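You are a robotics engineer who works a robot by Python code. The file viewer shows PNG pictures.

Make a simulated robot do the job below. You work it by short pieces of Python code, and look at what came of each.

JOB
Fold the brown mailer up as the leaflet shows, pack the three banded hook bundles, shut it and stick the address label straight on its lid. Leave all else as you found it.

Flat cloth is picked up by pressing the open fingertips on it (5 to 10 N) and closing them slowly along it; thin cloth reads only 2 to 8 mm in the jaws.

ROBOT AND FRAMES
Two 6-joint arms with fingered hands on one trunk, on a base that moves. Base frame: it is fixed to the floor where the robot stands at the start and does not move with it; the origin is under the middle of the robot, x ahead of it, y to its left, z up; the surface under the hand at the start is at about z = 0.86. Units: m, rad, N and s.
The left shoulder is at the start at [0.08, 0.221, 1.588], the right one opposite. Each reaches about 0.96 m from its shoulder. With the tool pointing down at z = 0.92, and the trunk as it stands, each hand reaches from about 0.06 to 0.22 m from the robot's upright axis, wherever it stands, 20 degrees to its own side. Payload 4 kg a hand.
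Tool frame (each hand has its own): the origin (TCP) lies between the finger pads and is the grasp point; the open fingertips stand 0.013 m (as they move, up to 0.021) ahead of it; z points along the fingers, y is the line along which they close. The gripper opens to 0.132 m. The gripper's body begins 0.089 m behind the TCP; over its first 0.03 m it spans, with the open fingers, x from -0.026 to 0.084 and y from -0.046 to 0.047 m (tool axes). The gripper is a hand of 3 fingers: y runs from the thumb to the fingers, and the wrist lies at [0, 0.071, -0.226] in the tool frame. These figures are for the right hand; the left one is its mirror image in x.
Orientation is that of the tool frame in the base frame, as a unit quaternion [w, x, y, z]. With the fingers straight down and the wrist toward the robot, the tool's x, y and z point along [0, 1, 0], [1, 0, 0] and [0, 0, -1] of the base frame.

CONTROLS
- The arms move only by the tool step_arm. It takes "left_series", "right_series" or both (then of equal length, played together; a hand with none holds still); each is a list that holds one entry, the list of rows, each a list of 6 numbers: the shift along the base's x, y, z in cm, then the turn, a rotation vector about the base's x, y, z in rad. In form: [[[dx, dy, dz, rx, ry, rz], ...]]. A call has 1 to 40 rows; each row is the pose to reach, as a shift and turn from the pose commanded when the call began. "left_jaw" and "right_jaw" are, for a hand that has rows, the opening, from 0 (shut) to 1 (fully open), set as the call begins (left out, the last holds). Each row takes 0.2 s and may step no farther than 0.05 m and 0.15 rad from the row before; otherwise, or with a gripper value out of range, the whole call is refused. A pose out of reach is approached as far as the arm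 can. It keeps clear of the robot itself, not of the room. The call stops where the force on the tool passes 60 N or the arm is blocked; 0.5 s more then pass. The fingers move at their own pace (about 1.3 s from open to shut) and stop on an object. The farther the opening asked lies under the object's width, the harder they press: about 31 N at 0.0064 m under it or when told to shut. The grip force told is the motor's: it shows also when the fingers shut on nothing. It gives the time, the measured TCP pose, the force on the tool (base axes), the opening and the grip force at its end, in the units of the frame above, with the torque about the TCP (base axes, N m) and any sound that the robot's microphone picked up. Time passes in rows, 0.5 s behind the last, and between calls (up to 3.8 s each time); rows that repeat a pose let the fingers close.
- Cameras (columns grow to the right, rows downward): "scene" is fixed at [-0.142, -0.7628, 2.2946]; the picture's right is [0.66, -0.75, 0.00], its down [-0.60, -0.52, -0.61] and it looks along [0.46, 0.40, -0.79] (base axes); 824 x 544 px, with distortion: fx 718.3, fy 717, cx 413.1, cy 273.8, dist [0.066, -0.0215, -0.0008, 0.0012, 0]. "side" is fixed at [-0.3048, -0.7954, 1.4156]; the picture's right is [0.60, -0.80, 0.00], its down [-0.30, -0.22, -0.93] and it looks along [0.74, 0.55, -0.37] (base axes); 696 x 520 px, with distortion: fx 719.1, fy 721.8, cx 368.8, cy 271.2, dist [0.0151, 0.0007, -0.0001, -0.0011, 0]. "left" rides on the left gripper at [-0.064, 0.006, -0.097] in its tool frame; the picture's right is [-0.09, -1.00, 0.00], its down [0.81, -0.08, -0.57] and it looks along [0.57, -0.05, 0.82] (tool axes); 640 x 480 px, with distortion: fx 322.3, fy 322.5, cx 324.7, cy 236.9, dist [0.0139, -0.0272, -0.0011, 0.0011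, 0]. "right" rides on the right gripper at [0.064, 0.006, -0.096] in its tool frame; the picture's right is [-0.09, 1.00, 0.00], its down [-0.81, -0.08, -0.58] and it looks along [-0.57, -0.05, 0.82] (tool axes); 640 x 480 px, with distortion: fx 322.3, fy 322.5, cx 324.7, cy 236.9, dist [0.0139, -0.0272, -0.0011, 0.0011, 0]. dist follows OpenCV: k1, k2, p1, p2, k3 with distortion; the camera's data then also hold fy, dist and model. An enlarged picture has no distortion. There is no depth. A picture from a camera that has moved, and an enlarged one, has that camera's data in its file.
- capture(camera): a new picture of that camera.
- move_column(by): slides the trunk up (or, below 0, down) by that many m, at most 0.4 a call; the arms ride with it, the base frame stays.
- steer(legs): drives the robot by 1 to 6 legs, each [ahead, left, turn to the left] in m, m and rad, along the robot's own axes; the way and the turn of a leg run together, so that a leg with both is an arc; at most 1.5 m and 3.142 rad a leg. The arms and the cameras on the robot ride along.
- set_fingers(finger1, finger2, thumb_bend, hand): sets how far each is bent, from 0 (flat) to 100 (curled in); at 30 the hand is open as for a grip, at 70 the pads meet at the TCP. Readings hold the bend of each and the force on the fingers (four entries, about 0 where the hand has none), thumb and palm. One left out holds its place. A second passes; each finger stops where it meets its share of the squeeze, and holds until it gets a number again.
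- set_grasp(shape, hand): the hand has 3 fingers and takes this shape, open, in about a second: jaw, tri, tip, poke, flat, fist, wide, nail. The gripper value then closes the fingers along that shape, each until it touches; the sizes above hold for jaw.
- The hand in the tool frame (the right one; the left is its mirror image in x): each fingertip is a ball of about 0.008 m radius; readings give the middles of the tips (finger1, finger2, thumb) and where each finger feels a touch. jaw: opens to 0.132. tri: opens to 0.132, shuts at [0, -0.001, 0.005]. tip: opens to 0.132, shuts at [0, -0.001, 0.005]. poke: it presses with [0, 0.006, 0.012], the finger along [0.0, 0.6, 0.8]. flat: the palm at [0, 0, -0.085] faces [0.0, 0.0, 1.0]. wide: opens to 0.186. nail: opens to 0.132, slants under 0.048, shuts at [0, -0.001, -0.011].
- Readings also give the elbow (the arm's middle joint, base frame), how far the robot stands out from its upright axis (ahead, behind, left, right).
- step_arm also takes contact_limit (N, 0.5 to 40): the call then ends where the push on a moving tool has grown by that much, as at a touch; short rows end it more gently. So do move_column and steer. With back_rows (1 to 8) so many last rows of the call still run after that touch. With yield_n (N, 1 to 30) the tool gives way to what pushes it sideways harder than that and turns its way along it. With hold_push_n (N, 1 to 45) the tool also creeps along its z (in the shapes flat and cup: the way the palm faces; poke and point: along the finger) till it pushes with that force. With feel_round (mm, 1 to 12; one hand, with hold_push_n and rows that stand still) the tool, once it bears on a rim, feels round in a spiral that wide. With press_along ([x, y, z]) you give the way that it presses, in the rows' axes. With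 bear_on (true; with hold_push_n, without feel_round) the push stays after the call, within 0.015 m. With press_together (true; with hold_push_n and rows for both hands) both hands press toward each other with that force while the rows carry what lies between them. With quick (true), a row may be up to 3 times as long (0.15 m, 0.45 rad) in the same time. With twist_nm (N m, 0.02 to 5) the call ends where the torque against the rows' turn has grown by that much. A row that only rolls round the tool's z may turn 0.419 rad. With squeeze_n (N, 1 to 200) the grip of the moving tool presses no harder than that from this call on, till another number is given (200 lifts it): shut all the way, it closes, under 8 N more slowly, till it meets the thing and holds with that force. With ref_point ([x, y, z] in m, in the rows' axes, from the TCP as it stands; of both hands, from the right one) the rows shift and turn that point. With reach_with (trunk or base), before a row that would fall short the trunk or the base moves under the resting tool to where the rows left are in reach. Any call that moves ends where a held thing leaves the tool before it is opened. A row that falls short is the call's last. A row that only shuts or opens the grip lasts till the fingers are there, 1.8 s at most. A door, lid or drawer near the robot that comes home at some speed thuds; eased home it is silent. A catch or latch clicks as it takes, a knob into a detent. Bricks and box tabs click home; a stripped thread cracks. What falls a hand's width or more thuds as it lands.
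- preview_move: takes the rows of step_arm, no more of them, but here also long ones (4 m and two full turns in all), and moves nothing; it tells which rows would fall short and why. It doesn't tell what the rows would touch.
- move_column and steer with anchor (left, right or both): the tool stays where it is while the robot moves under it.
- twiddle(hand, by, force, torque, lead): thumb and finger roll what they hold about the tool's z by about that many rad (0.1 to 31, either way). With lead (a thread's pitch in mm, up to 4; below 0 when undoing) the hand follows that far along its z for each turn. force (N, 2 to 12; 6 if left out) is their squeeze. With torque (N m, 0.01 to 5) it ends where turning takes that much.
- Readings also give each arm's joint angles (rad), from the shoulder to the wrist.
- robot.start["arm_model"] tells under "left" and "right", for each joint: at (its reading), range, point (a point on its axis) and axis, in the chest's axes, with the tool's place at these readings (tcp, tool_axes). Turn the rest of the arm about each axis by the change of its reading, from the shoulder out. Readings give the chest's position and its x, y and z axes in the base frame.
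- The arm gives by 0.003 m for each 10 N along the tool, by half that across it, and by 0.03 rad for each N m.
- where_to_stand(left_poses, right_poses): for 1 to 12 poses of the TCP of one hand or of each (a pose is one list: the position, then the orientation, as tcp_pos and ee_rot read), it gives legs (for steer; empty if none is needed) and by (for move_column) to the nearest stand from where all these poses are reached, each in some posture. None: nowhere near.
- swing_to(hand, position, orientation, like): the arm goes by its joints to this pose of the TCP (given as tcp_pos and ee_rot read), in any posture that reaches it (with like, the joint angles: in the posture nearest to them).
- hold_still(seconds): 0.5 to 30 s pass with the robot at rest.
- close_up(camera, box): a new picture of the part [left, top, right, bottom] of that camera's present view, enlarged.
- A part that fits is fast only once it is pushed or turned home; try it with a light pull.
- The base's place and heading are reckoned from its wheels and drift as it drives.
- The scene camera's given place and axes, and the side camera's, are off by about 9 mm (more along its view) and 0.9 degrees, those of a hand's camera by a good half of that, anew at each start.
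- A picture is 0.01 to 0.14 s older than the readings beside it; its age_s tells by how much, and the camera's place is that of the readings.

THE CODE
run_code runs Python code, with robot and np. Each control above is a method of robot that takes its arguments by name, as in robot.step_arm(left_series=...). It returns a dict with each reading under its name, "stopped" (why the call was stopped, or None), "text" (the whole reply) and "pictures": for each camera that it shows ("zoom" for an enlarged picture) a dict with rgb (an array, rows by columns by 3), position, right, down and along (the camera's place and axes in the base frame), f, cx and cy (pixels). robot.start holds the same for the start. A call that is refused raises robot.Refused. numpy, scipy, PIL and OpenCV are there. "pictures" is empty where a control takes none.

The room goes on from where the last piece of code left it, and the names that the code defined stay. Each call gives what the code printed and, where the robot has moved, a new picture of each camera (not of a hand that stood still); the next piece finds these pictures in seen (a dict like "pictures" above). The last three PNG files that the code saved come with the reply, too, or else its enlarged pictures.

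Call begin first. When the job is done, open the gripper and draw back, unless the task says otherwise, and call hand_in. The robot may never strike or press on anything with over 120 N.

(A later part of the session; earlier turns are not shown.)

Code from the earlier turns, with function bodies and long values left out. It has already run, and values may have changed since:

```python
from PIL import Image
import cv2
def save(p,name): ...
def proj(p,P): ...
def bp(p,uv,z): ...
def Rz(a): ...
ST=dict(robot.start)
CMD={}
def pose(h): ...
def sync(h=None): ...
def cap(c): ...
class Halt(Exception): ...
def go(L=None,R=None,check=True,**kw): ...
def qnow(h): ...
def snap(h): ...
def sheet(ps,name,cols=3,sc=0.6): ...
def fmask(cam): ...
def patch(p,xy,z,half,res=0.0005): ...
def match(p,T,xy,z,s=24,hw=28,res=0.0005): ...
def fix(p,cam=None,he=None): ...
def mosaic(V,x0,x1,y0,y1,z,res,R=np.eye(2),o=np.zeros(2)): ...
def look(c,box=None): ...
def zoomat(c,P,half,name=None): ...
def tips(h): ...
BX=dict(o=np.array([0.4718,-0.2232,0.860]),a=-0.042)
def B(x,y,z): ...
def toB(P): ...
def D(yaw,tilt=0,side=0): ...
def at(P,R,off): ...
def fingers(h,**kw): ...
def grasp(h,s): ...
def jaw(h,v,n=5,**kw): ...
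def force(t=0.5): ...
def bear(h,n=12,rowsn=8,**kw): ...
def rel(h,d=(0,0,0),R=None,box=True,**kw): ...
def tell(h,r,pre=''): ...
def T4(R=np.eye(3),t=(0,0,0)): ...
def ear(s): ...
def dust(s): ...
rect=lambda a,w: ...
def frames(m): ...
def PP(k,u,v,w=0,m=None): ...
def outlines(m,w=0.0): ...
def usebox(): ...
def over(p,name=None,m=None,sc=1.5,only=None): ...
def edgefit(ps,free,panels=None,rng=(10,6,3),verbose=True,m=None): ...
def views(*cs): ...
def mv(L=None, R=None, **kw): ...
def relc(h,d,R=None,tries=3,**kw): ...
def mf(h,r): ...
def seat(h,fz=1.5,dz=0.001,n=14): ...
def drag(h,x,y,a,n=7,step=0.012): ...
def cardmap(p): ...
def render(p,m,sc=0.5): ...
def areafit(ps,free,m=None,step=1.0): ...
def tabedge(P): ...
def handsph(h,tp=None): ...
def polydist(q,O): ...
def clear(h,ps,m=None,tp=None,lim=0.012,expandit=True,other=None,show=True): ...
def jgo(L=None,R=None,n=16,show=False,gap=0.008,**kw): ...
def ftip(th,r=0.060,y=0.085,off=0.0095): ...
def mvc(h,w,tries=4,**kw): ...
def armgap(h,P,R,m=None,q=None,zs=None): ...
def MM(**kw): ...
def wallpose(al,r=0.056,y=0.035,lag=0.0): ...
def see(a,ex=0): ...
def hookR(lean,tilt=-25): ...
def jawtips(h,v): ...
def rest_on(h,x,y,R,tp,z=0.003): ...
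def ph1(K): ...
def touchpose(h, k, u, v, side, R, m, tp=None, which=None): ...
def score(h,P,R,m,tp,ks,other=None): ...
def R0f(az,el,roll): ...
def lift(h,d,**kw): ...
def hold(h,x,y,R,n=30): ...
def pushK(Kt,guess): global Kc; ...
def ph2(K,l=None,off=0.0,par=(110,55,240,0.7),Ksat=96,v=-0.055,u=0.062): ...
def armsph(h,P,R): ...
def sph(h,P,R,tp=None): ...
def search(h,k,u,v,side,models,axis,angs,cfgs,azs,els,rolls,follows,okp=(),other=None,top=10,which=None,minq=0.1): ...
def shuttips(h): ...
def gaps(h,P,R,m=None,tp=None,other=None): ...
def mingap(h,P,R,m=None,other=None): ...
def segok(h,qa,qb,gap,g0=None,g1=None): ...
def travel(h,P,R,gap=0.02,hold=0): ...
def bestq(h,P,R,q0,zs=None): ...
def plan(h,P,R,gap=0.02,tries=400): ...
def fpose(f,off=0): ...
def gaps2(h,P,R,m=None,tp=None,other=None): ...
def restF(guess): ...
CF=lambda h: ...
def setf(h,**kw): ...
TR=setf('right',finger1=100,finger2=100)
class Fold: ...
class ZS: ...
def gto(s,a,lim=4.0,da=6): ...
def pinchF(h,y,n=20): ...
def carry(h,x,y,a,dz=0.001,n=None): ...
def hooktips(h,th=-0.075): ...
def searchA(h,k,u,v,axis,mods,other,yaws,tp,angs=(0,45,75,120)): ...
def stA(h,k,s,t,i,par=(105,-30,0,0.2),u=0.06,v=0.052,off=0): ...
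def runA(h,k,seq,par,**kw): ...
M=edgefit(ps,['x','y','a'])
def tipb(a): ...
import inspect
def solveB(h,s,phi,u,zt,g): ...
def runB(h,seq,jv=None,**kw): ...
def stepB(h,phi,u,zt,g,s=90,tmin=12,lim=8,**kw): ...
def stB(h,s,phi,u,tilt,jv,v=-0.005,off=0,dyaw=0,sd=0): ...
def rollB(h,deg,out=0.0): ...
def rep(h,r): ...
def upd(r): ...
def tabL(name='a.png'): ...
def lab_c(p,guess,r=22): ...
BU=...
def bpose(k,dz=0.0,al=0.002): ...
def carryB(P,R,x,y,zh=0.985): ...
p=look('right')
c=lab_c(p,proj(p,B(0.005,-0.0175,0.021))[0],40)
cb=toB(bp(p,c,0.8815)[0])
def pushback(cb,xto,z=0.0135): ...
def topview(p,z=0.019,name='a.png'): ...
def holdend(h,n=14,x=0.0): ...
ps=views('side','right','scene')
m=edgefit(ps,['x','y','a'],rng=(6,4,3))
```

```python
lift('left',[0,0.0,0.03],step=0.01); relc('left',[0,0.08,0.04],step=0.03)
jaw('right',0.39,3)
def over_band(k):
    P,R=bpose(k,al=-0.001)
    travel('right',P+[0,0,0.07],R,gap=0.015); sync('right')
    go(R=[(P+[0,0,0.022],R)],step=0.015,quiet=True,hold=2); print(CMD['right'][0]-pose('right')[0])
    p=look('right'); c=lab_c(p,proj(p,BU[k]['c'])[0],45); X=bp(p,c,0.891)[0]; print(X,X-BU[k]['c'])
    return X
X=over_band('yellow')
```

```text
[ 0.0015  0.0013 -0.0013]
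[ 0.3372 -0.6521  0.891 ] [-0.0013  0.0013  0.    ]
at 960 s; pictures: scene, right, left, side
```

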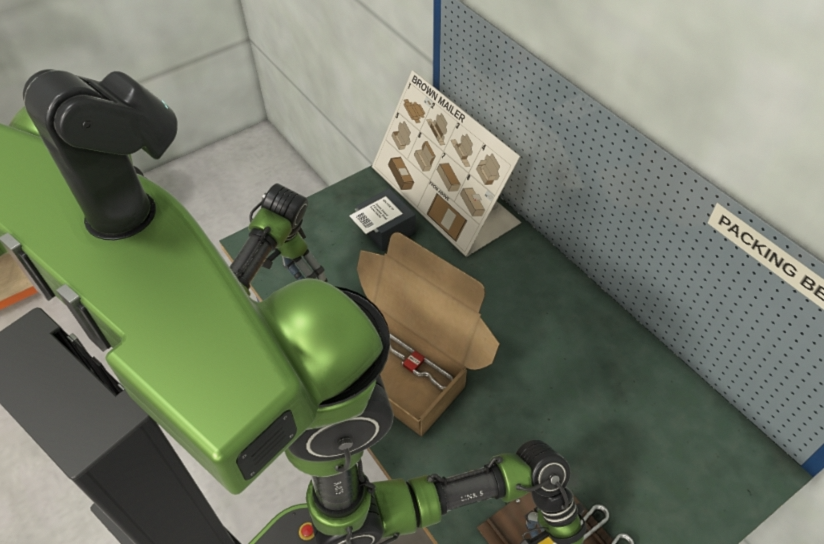

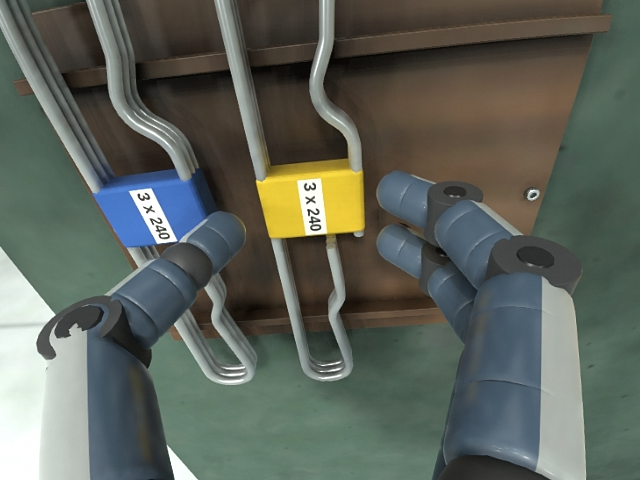

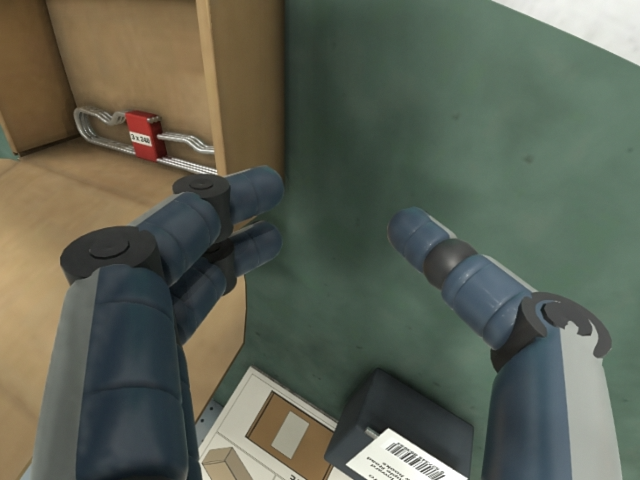

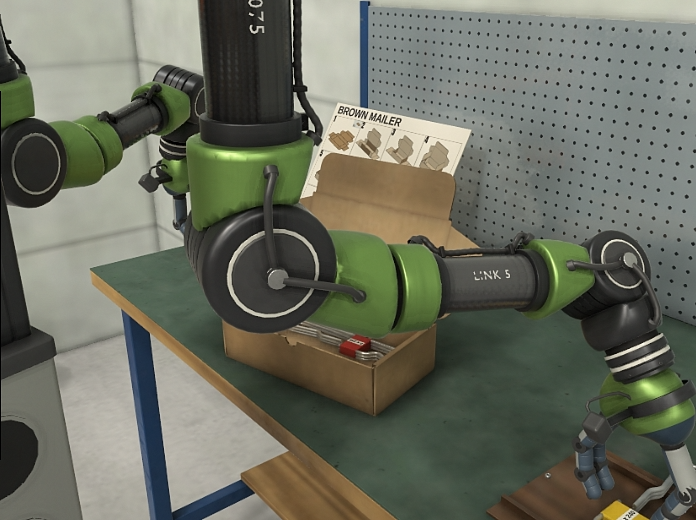

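```python
def pick(k,X):
    sync('right'); BU[k]['c']=X+[0,0.0005,0]
    P,R=bpose(k,al=0.001)
    go(R=[(P+[0,0,0.02],R)],quiet=True,hold=1)
    r=go(R=[(P,R)],step=0.008,contact_limit=4,quiet=True); rep('right',r)
    if r['stopped']: raise Halt('touch')
    r=jaw('right',0.0,6,squeeze_n=25); rep('right',r); print(ST['right_touch'])
    r=mvc('right',(P+[0,0,0.03],R),step=0.008,hold=3); rep('right',r)
    if not 0.038<ST['right_opening']<0.045: raise Halt('grip')
    return P,R
P,R=pick('yellow',X)
Pb,Rb=carryB(P,R,-0.009,-0.0175)
ps=views('side','right'); over(ps[1],'b.png')
Pz=pose('right')[0]; print(toB(Pz))
```

```text
op 0.0524 F [-0.  -0.6  0.2] T [0.0, 0.01, -0.01] [0.1, 0.0, 0.0, 0.0, 0.4, 0.1]  
op 0.0414 F [0.  0.1 0.2] T [0.0, 0.05, 0.01] [11.7, 11.6, 0.0, 0.1, 23.2, 0.0]  
[[0.0123, 0.0201, 0.005], [-0.0117, 0.0192, 0.0053], [0.0001, -0.0267, 0.0036]]
op 0.0414 F [-0.4  0.1 -1.7] T [0.03, 0.04, -0.03] [11.7, 11.4, 0.0, 0.0, 23.1, 0.1]  
right gaps: clear
0.020077777777777757
op 0.0412 F [-0.2  0.1 -2.6] T [-0.02, 0.02, -0.02] [11.7, 11.3, 0.1, 0.0, 23.0, 0.0]  
[-0.0074 -0.0166  0.1257]
at 973 s; pictures: scene, right, side, b.png
```

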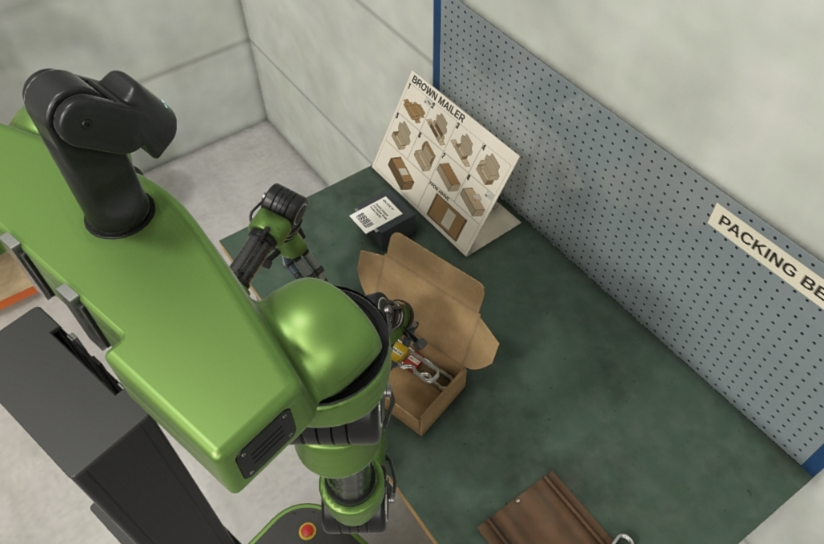

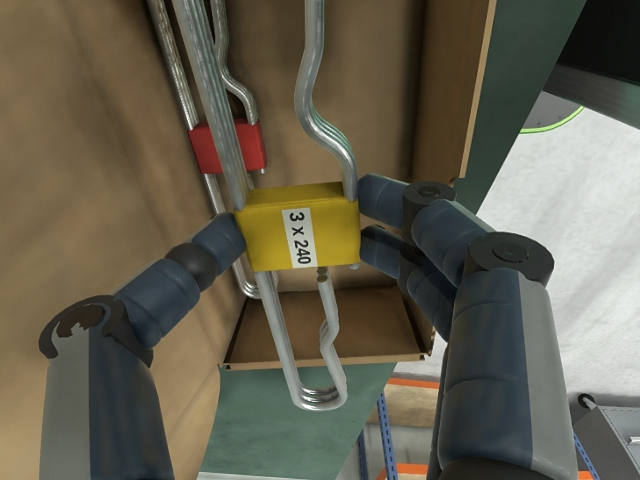

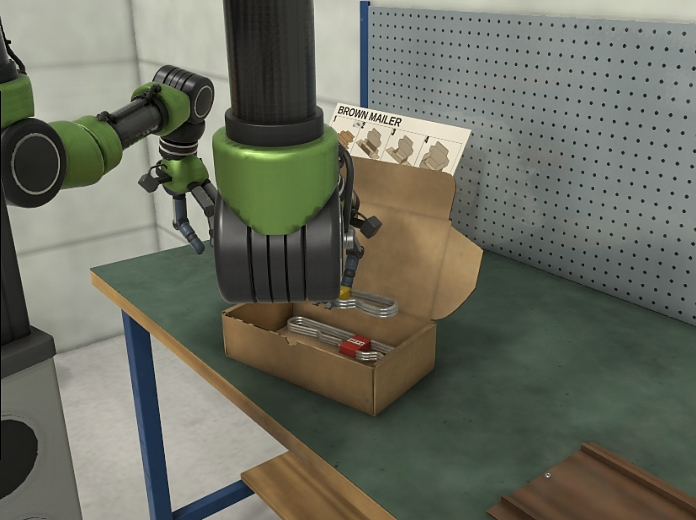

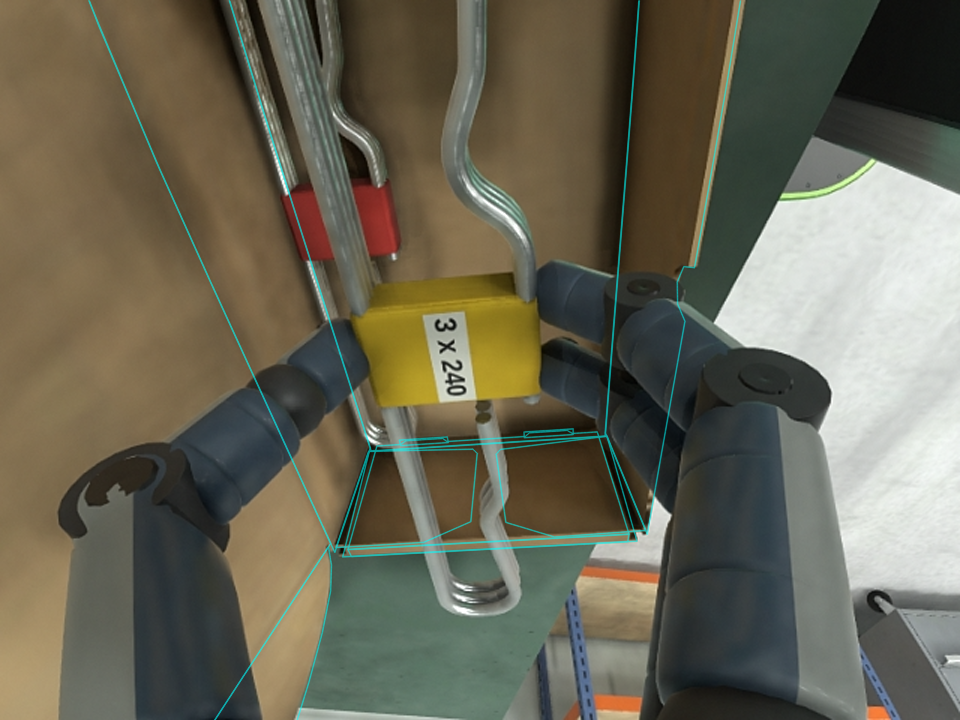

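```python
print('far end',toB(bp(ps[1],(321,411),Pz[2]-0.001)[0]))
Rb=D(180,4)
sync('right')
w=[(B(-0.013,-0.017,0.10),Rb),(B(-0.0135,-0.017,0.05),Rb),(B(-0.016,-0.017,0.03),Rb),(B(-0.016,-0.017,0.019),Rb)]
clear('right',w)
go(R=w[:1],step=0.015,quiet=True)
r=go(R=w[1:3],step=0.008,contact_limit=2.0,quiet=True); rep('right',r); print(toB(pose('right')[0]))
if not r['stopped']:
    r=go(R=[(B(-0.016,-0.017,0.014),Rb)],step=0.003,contact_limit=2.5,quiet=True); rep('right',r); print(toB(pose('right')[0]),ST['right_touch'])
```

```text
far end [0.0003 0.1162 0.1247]
right gaps: base 2mm(th_d@15/16), F 5mm(f1_p@15/16), table 5mm(th_d@15/16)
op 0.0413 F [ 0.1  0.2 -2.8] T [-0.02, 0.01, -0.01] [12.1, 11.3, 0.0, 0.0, 23.6, 0.0]  
[-0.0171 -0.0189  0.0293]
op 0.0413 F [-0.2  0.  -0.5] T [0.03, 0.01, -0.01] [12.7, 12.3, 0.0, 0.0, 26.4, 0.2] stopped in row 6 (right hand): the force on the tool changed 
[-0.0157 -0.0162  0.0189] [[0.0117, 0.0188, 0.005], [-0.0115, 0.0189, 0.0051], [-0.0002, -0.0278, 0.0033]]
at 980 s; pictures: scene, right, side
```

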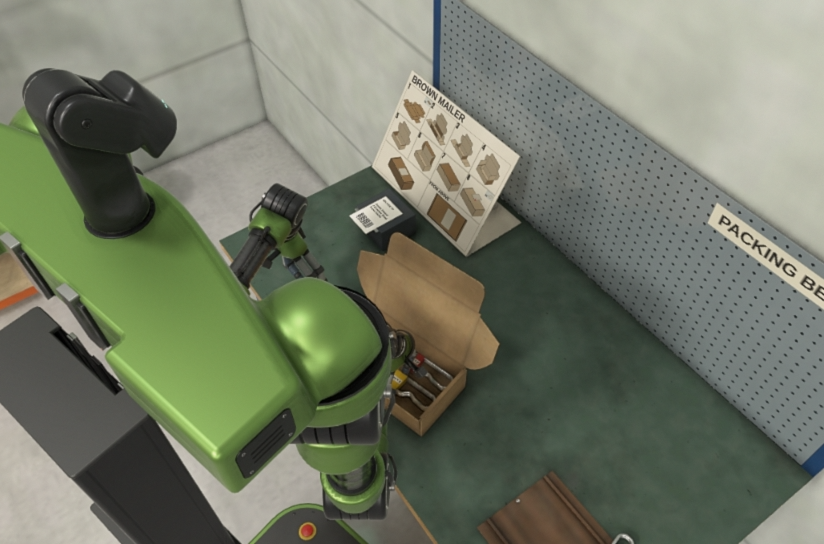

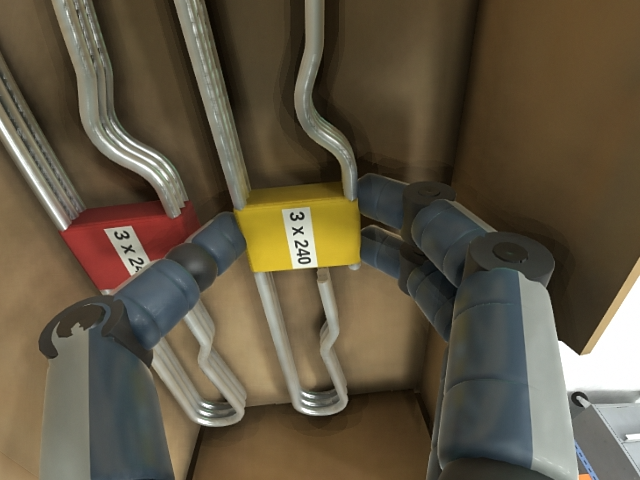

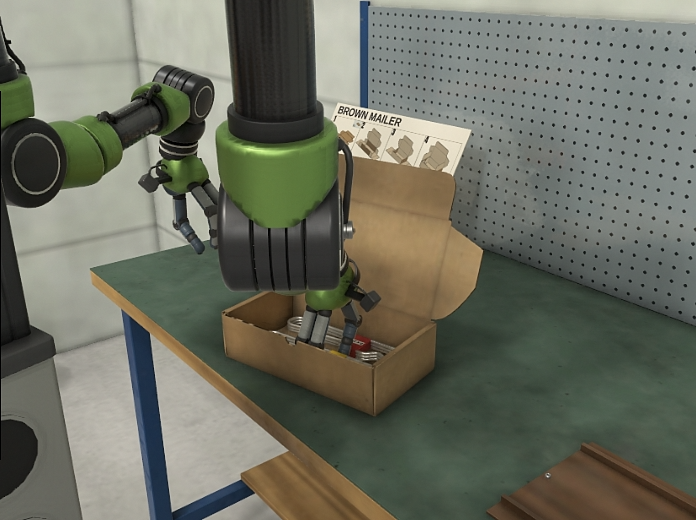

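```python
r=relc('right',[0,0.002,0.0005],step=0.002); 
r=jaw('right',0.37,5,squeeze_n=200); rep('right',r)
r=relc('right',[0.001,0,0.025],step=0.005); rep('right',r)
go(R=[(B(-0.008,-0.017,0.09),D(180)),(B(0.0,-0.017,0.125),D(115))],step=0.02,quiet=True); jaw('right',0.9,4)
ps=views('side','right','scene')
m=edgefit(ps,['x','y','a'],rng=(6,4,3)); M.update({k:m[k] for k in 'xya'}); usebox(); topview(ps[1])
```

```text
op 0.0474 F [-1.4 -0.  -0.4] T [0.0, -0.06, -0.01] [0.1, 0.0, 0.0, 0.0, 3.1, 0.1]  
op 0.0482 F [ 0.1 -0.3  0.3] T [-0.01, 0.02, -0.02] [0.1, 0.0, 0.1, 0.0, 0.0, 0.1]  
{'x': 0.4385, 'y': -0.1698, 'a': 2.0} n [208, 47, 173] med 0.92
at 989 s; pictures: scene, right, side, a.png
```

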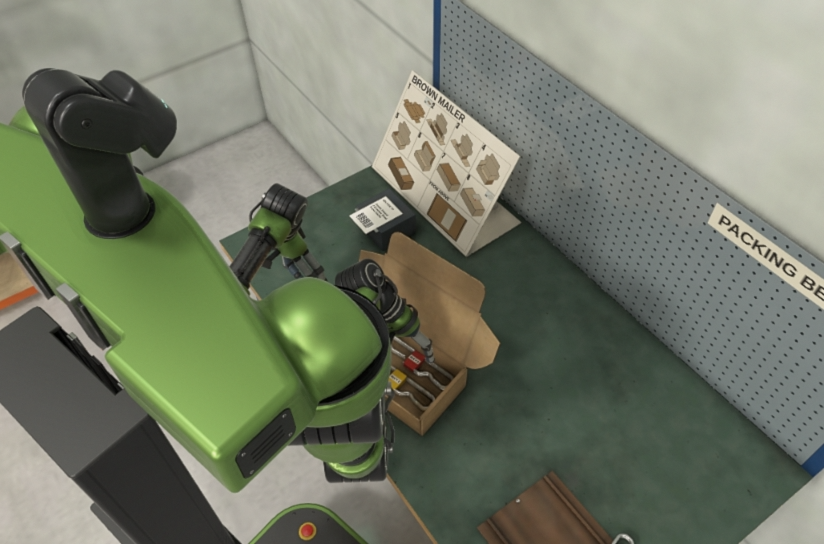

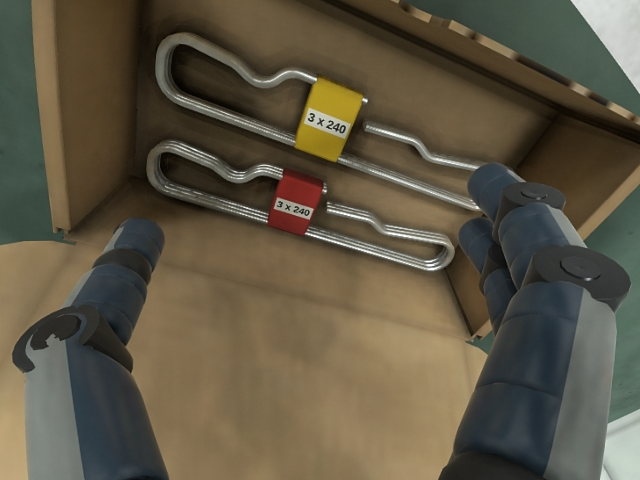

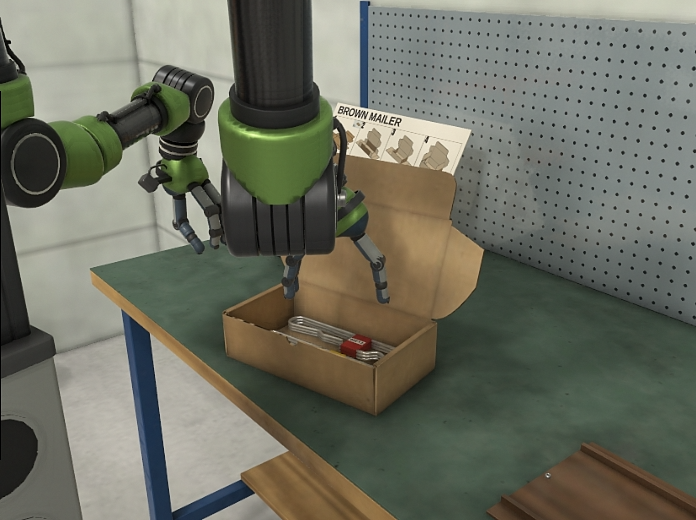

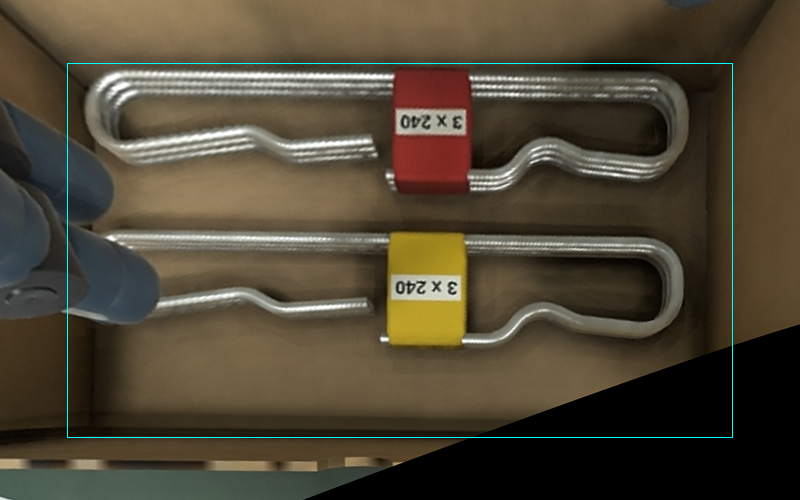

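```python
M.update(y=-0.1675,x=0.4375); usebox()
jaw('right',0.41,4)
X=over_band('blue')
if np.linalg.norm(X-BU['blue']['c'])<0.004:
    P,R=pick('blue',X-[0,0.0005,0])
    Pb,Rb=carryB(P,R,-0.009,-0.0165)
    ps=views('side','right'); over(ps[1],'b.png')
    Pz=pose('right')[0]; print(toB(Pz))
```

```text
[-0.0018  0.0005 -0.0001]
[ 0.3186 -0.7215  0.891 ] [-0.001   0.0007  0.    ]
op 0.0544 F [-0.4 -0.7  0.4] T [0.0, 0.01, -0.04] [0.0, 0.0, 0.1, 0.0, 0.0, 0.0]  
op 0.0414 F [-0.1 -0.3 -0.2] T [0.02, 0.04, -0.03] [12.2, 12.3, 0.0, 0.0, 24.4, 0.0]  
[[0.0109, 0.0217, 0.0058], [-0.0117, 0.022, 0.0052], [-0.0005, -0.0236, 0.0027]]
op 0.0414 F [-0.3 -0.1 -2.1] T [0.04, 0.04, 0.01] [12.2, 12.1, 0.0, 0.1, 24.4, 0.0]  
right gaps: clear
0.020477777777777824
op 0.0414 F [-0.1  0.1 -2.8] T [-0.05, 0.0, 0.0] [12.8, 11.8, 0.0, 0.0, 24.4, 0.0]  
[-0.0085 -0.0131  0.1258]
at 1010 s; pictures: scene, right, side, b.png
```

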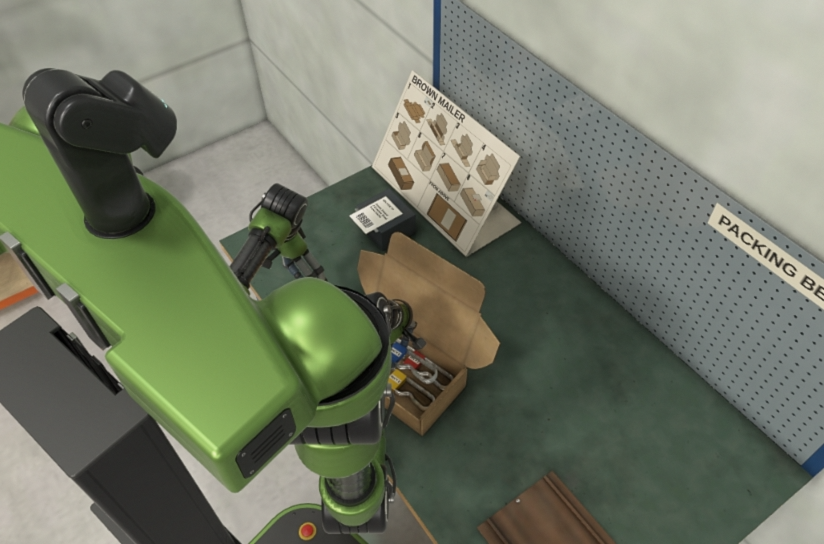

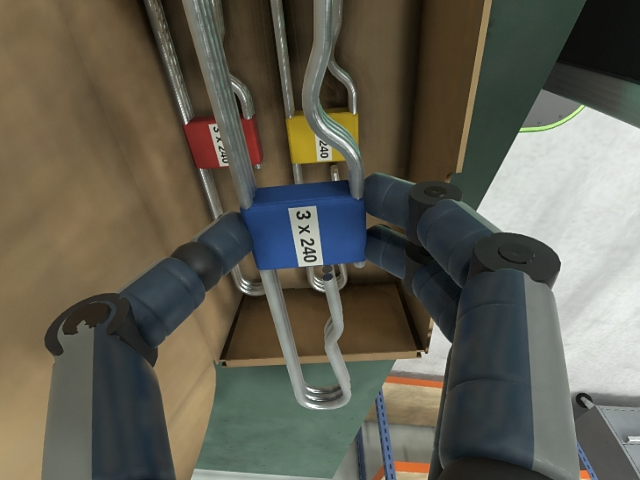

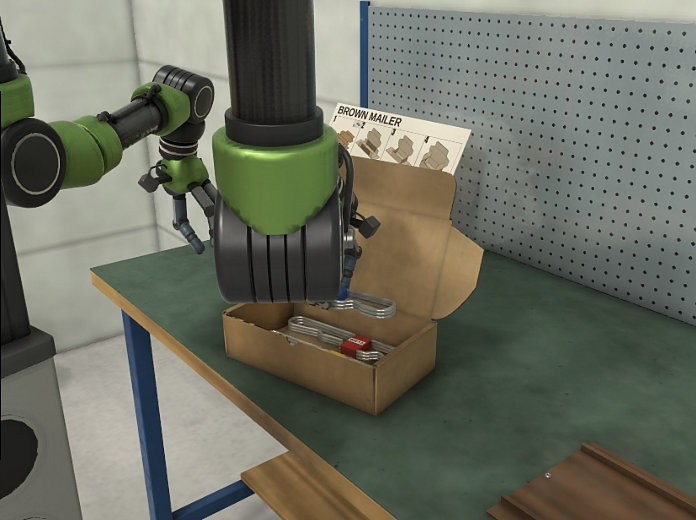

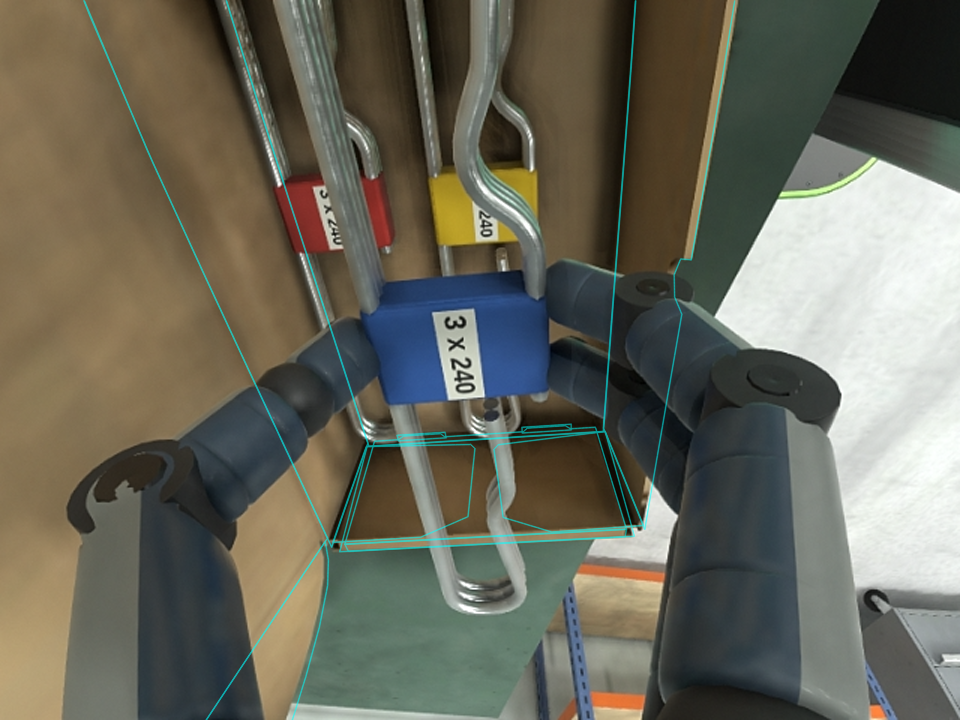

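```python
cy=(bp(ps[1],(291,164),0.8815)[0]+bp(ps[1],(358,161),0.8815)[0]+bp(ps[1],(287,119),0.8815)[0]+bp(ps[1],(358,116),0.8815)[0])/4
print('yellow',toB(cy),'far end blue',toB(bp(ps[1],(323,409),Pz[2]-0.001)[0]),'TCP',toB(Pz))
m=edgefit([ps[1]],['x','y','a'],rng=(6,4,3)); M.update({k:m[k] for k in 'xya'}); usebox(); print(toB(cy),toB(Pz))
yb=toB(cy); sync('right'); Rb=D(180,3)
tx=yb[0]+0.002; ty=-0.0175
w=[(B(tx+0.002,ty,0.10),Rb),(B(tx,ty,0.05),Rb),(B(tx,ty,0.031),Rb)]
clear('right',w)
go(R=w[:1],step=0.015,quiet=True)
r=go(R=w[1:2],step=0.008,contact_limit=2.0,quiet=True); rep('right',r); print(toB(pose('right')[0]))
if not r['stopped']:
    r=go(R=w[2:],step=0.003,contact_limit=2.5,quiet=True); rep('right',r); print(toB(pose('right')[0]))
```

```text
yellow [-0.0143 -0.0138  0.0215] far end blue [-0.0023  0.1184  0.1248] TCP [-0.0085 -0.0131  0.1258]
{'x': 0.4378, 'y': -0.1688, 'a': 1.3} n [96] med 0.47
[-0.0143 -0.0127  0.0215] [-0.0086 -0.0119  0.1258]
right gaps: F 7mm(f1_p@13/14)
op 0.0414 F [-0.5 -0.9 -2.1] T [-0.04, 0.03, 0.02] [12.6, 11.7, 0.1, 0.1, 24.5, 0.0]  
[-0.0141 -0.0204  0.0496]
op 0.0415 F [-0.6 -0.3 -2.1] T [0.03, -0.02, 0.04] [12.4, 12.4, 0.1, 0.0, 24.8, 0.0] stopped in row 7 (right hand): the force on the tool changed 
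[-0.0137 -0.0186  0.034 ]
at 1016 s; pictures: scene, right, side
```

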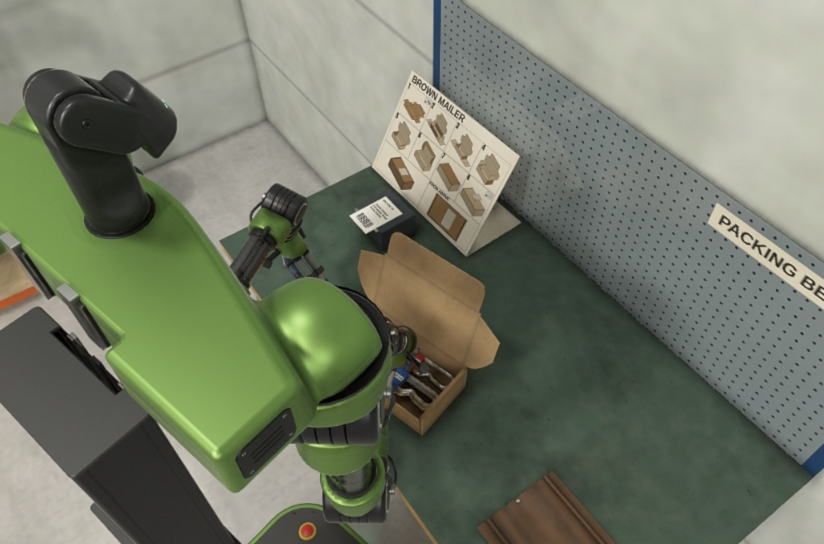

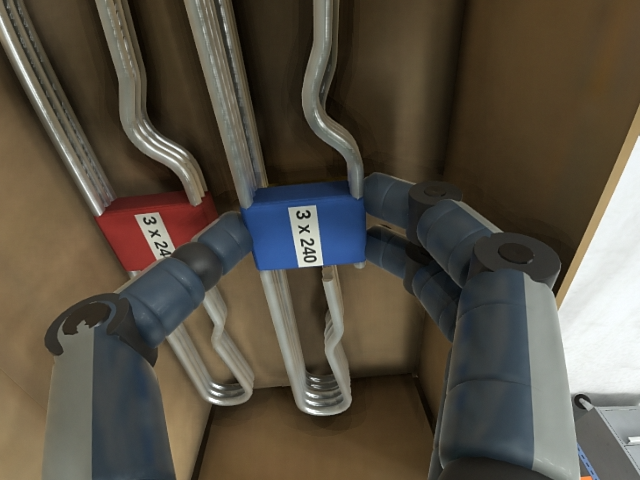

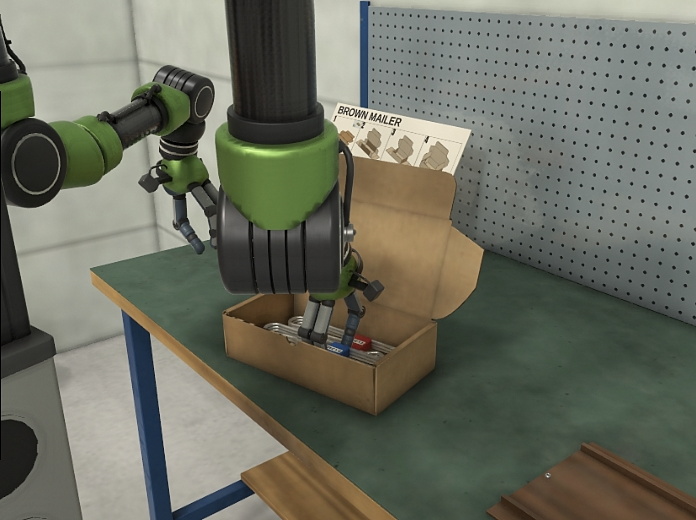

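```python
r=relc('right',[0.001,0.003,0.001],step=0.002); r=relc('right',[0,0,-0.0012],step=0.002); rep('right',r)
r=jaw('right',0.40,6,squeeze_n=200); rep('right',r)
r=relc('right',[0.001,0,0.025],step=0.005); rep('right',r)
go(R=[(B(-0.008,-0.017,0.10),D(180)),(B(-0.02,0.0,0.16),D(90))],step=0.02,quiet=True); jaw('right',1.0,4)
ps=views('side','right','scene')
m=edgefit(ps,['x','y','a'],rng=(6,4,3)); M.update({k:m[k] for k in 'xya'}); usebox(); topview(ps[1],0.037)
```

```text
op 0.0415 F [-0.1  0.5 -1.8] T [0.04, 0.02, -0.01] [12.4, 12.4, 0.0, 0.0, 24.7, 0.0]  
op 0.0523 F [-0.3  0.   0. ] T [-0.05, -0.01, 0.03] [0.0, 0.1, 0.0, 0.0, 0.0, 0.0]  
op 0.0523 F [0.6 0.1 0.1] T [0.0, 0.05, 0.03] [0.1, 0.0, 0.0, 0.0, 0.0, 0.0]  
right margin -0.14 jump 0.12 worst [-0.77  0.23  1.5  -0.6  -2.15 -1.05] end [-0.77  0.23  1.5  -0.6  -2.15 -1.05]
Traceback (most recent call last):
  File "code162", line 4, in <module>
    go(R=[(B(-0.008,-0.017,0.10),D(180)),(B(-0.02,0.0,0.16),D(90))],step=0.02,quiet=True); jaw('right',1.0,4)
    ~~^^^^^^^^^^^^^^^^^^^^^^^^^^^^^^^^^^^^^^^^^^^^^^^^^^^^^^^^^^^^^^^^^^^^^^^^^^^^^^^^^^^
  File "code9", line 9, in go
    if w is not None and not chk(h,w): raise Halt('ik')
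                                       ^^^^^^^^^^^^^^^^
Halt: ik
at 1021 s; pictures: scene, right, side
```

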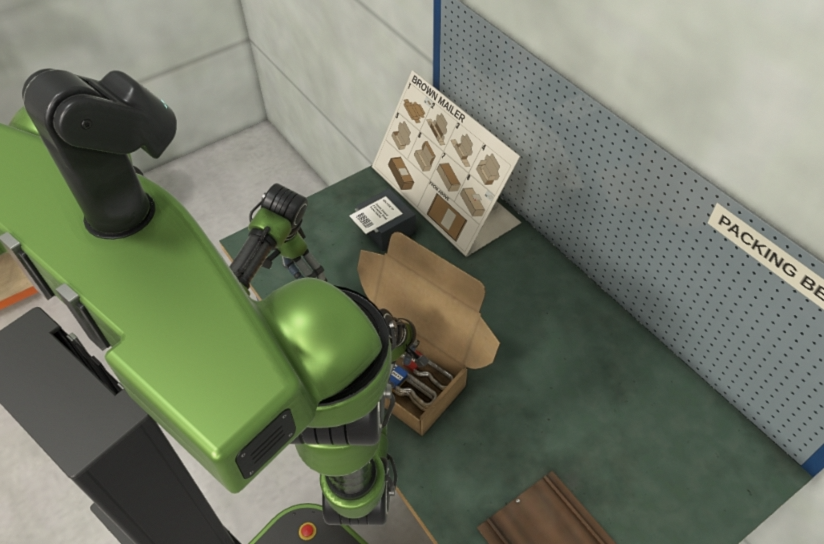

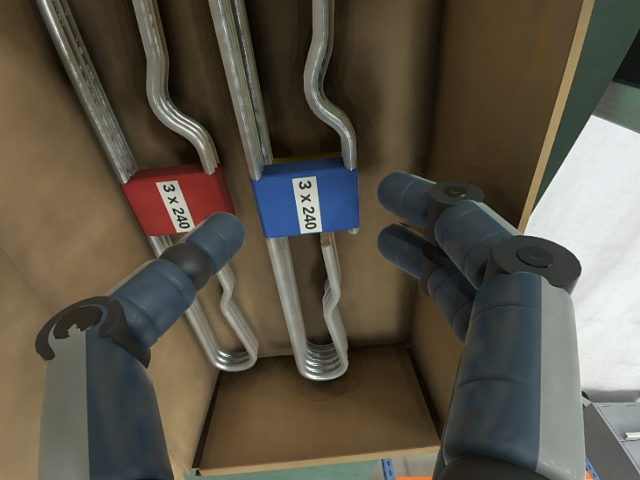

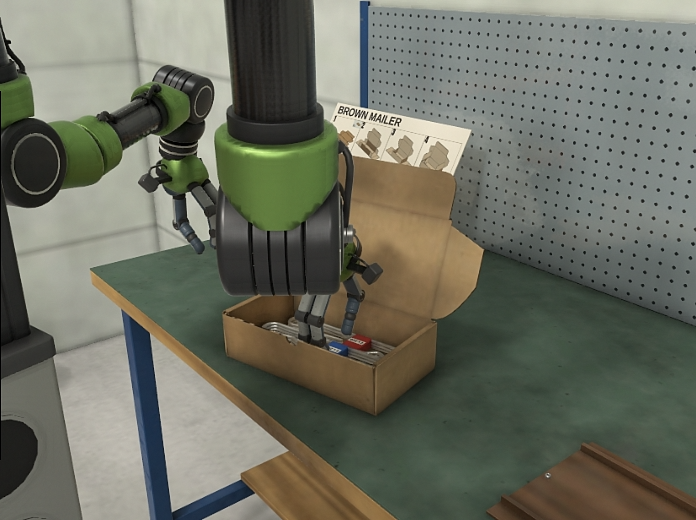

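```python
go(R=[(B(-0.008,-0.017,0.10),D(180)),(B(-0.015,-0.017,0.135),D(110))],step=0.02,quiet=True); jaw('right',1.0,4)
ps=views('side','right','scene')
m=edgefit(ps,['x','y','a'],rng=(6,4,3)); topview(ps[1],0.037)
save(look('scene',[368,60,540,200]),'b.png'); save(look('scene',[368,140,540,260]),'c.png')
```

```text
{'x': 0.4389, 'y': -0.1675, 'a': 1.6} n [235, 98, 163] med 0.97
at 1026 s; pictures: scene, right, side, a.png, b.png, c.png
```

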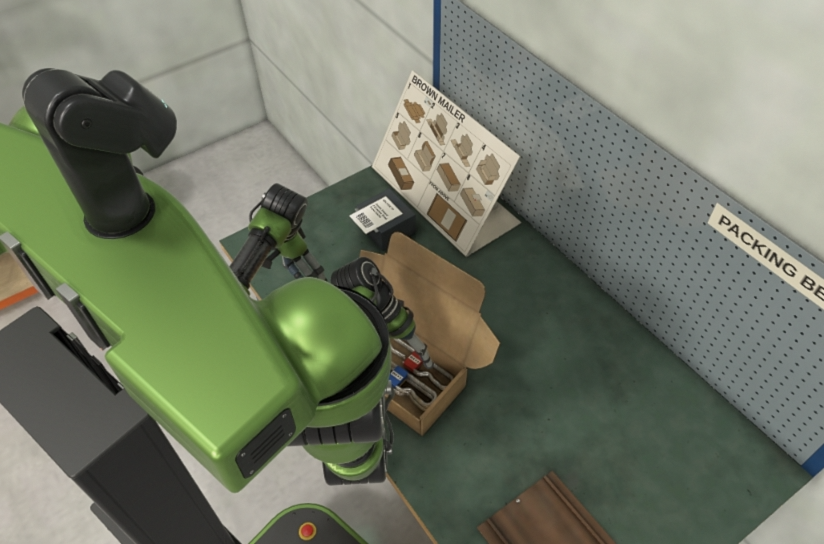

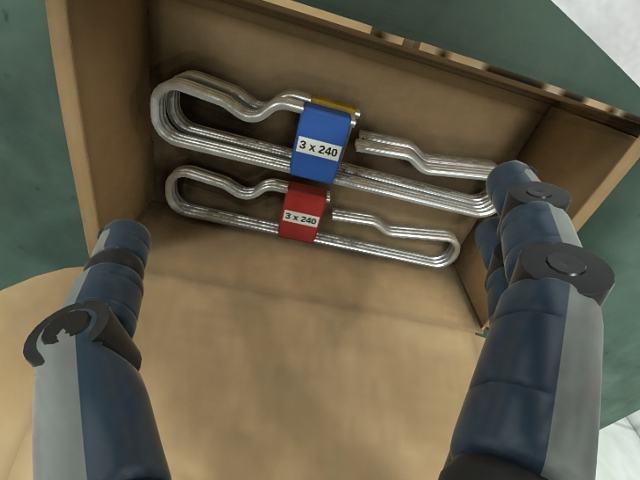

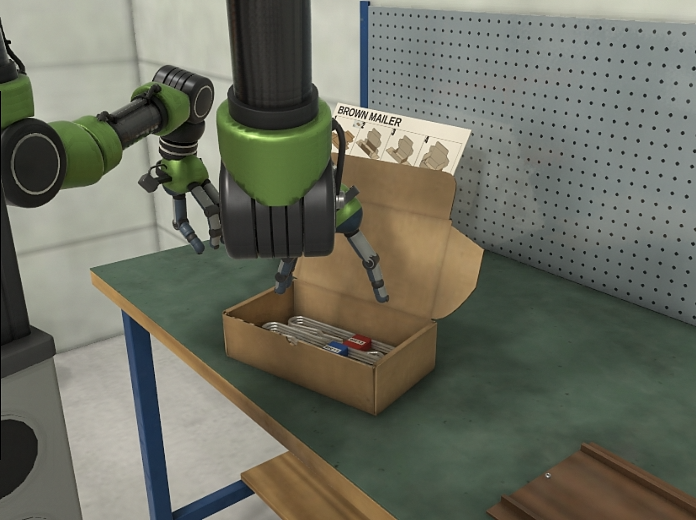

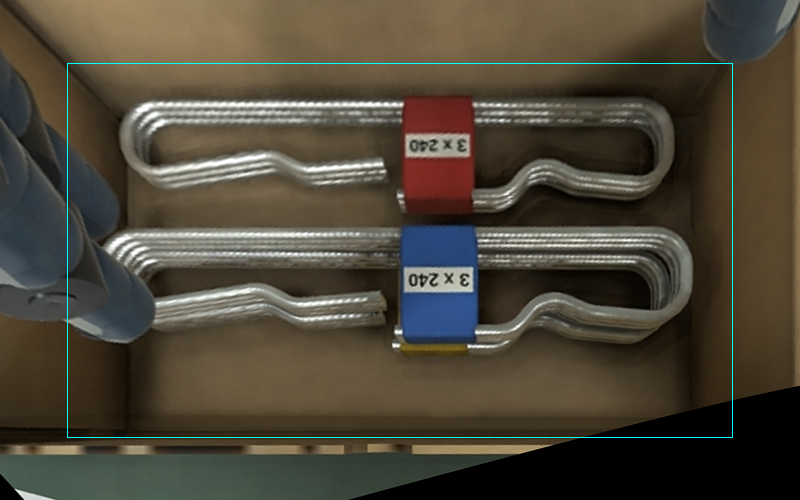

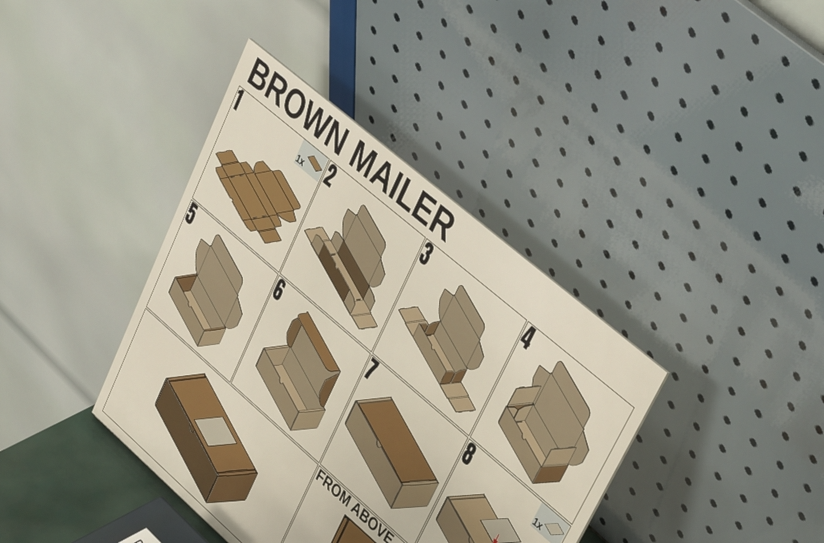

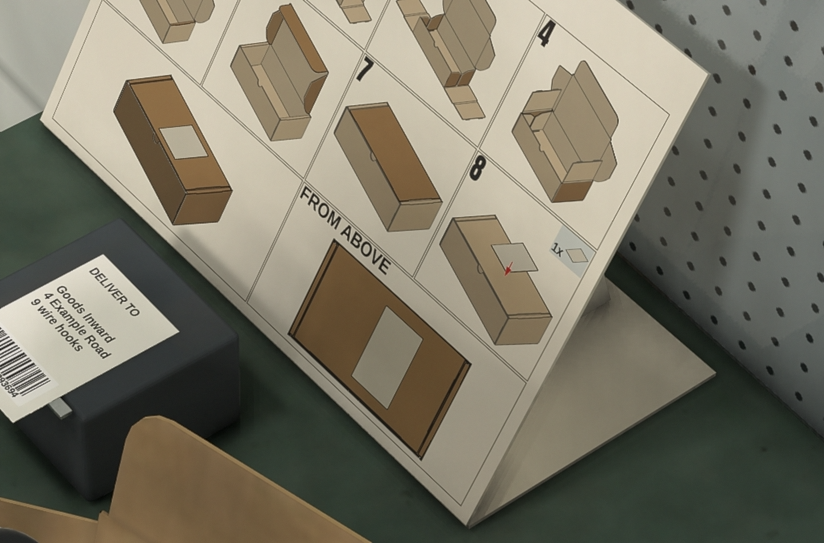

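```python
M.update(x=0.438,y=-0.168,a=1.5); usebox()
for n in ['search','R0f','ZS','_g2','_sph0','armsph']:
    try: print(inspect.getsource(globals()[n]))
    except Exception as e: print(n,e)
print(TR, M)
m=edgefit(ps,['K','lid','tuck','dR','dL','F'],rng=(6,4,3)); over(ps[0],'a.png',m); over(ps[2],'b.png',m)
```

```text
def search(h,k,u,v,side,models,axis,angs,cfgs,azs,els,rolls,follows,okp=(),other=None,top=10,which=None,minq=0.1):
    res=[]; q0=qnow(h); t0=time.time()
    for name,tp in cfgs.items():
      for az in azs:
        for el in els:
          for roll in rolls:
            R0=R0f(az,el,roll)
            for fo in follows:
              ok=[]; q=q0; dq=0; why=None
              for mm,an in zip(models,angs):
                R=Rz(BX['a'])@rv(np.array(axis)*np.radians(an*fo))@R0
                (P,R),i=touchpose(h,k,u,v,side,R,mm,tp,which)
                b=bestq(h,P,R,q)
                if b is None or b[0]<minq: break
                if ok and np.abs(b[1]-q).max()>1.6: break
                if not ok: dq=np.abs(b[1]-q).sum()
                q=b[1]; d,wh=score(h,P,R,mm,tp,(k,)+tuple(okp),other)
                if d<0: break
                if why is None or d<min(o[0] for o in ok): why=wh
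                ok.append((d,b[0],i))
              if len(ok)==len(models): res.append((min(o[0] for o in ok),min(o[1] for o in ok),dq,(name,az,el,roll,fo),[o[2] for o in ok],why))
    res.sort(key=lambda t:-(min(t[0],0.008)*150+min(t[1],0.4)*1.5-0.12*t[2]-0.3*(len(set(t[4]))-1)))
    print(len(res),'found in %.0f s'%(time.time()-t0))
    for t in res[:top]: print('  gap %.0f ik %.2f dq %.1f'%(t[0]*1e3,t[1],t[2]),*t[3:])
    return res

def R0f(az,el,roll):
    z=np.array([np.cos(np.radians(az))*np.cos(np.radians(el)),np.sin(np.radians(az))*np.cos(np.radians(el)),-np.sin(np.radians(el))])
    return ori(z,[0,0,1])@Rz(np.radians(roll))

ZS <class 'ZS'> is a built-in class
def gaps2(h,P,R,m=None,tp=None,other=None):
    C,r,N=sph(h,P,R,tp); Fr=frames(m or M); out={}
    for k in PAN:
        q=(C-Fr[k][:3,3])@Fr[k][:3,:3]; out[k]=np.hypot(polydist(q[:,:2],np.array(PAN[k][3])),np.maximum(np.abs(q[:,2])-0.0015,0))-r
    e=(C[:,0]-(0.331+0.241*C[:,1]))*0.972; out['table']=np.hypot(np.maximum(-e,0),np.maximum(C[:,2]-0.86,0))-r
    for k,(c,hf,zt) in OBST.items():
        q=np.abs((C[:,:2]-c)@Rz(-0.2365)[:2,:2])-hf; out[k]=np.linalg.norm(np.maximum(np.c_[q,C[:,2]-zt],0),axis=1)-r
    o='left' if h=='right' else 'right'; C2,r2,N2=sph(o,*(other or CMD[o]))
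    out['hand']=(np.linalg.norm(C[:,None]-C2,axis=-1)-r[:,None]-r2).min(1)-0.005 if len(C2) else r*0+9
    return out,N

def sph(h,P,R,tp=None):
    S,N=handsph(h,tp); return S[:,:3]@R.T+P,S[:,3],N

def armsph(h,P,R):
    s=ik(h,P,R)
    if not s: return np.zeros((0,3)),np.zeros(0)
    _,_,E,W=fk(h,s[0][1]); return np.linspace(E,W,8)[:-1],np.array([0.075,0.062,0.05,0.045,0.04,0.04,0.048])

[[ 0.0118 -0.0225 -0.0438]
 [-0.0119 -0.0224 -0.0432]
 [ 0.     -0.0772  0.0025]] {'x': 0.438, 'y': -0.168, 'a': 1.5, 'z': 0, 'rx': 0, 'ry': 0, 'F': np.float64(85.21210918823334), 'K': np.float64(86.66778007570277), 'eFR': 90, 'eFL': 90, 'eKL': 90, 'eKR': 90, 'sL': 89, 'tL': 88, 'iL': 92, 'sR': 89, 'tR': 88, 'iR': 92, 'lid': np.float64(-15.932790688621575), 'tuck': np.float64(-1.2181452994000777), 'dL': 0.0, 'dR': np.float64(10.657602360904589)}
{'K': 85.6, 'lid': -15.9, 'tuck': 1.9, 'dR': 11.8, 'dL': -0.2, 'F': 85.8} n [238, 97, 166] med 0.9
at 1026 s; pictures: a.png, b.png
```

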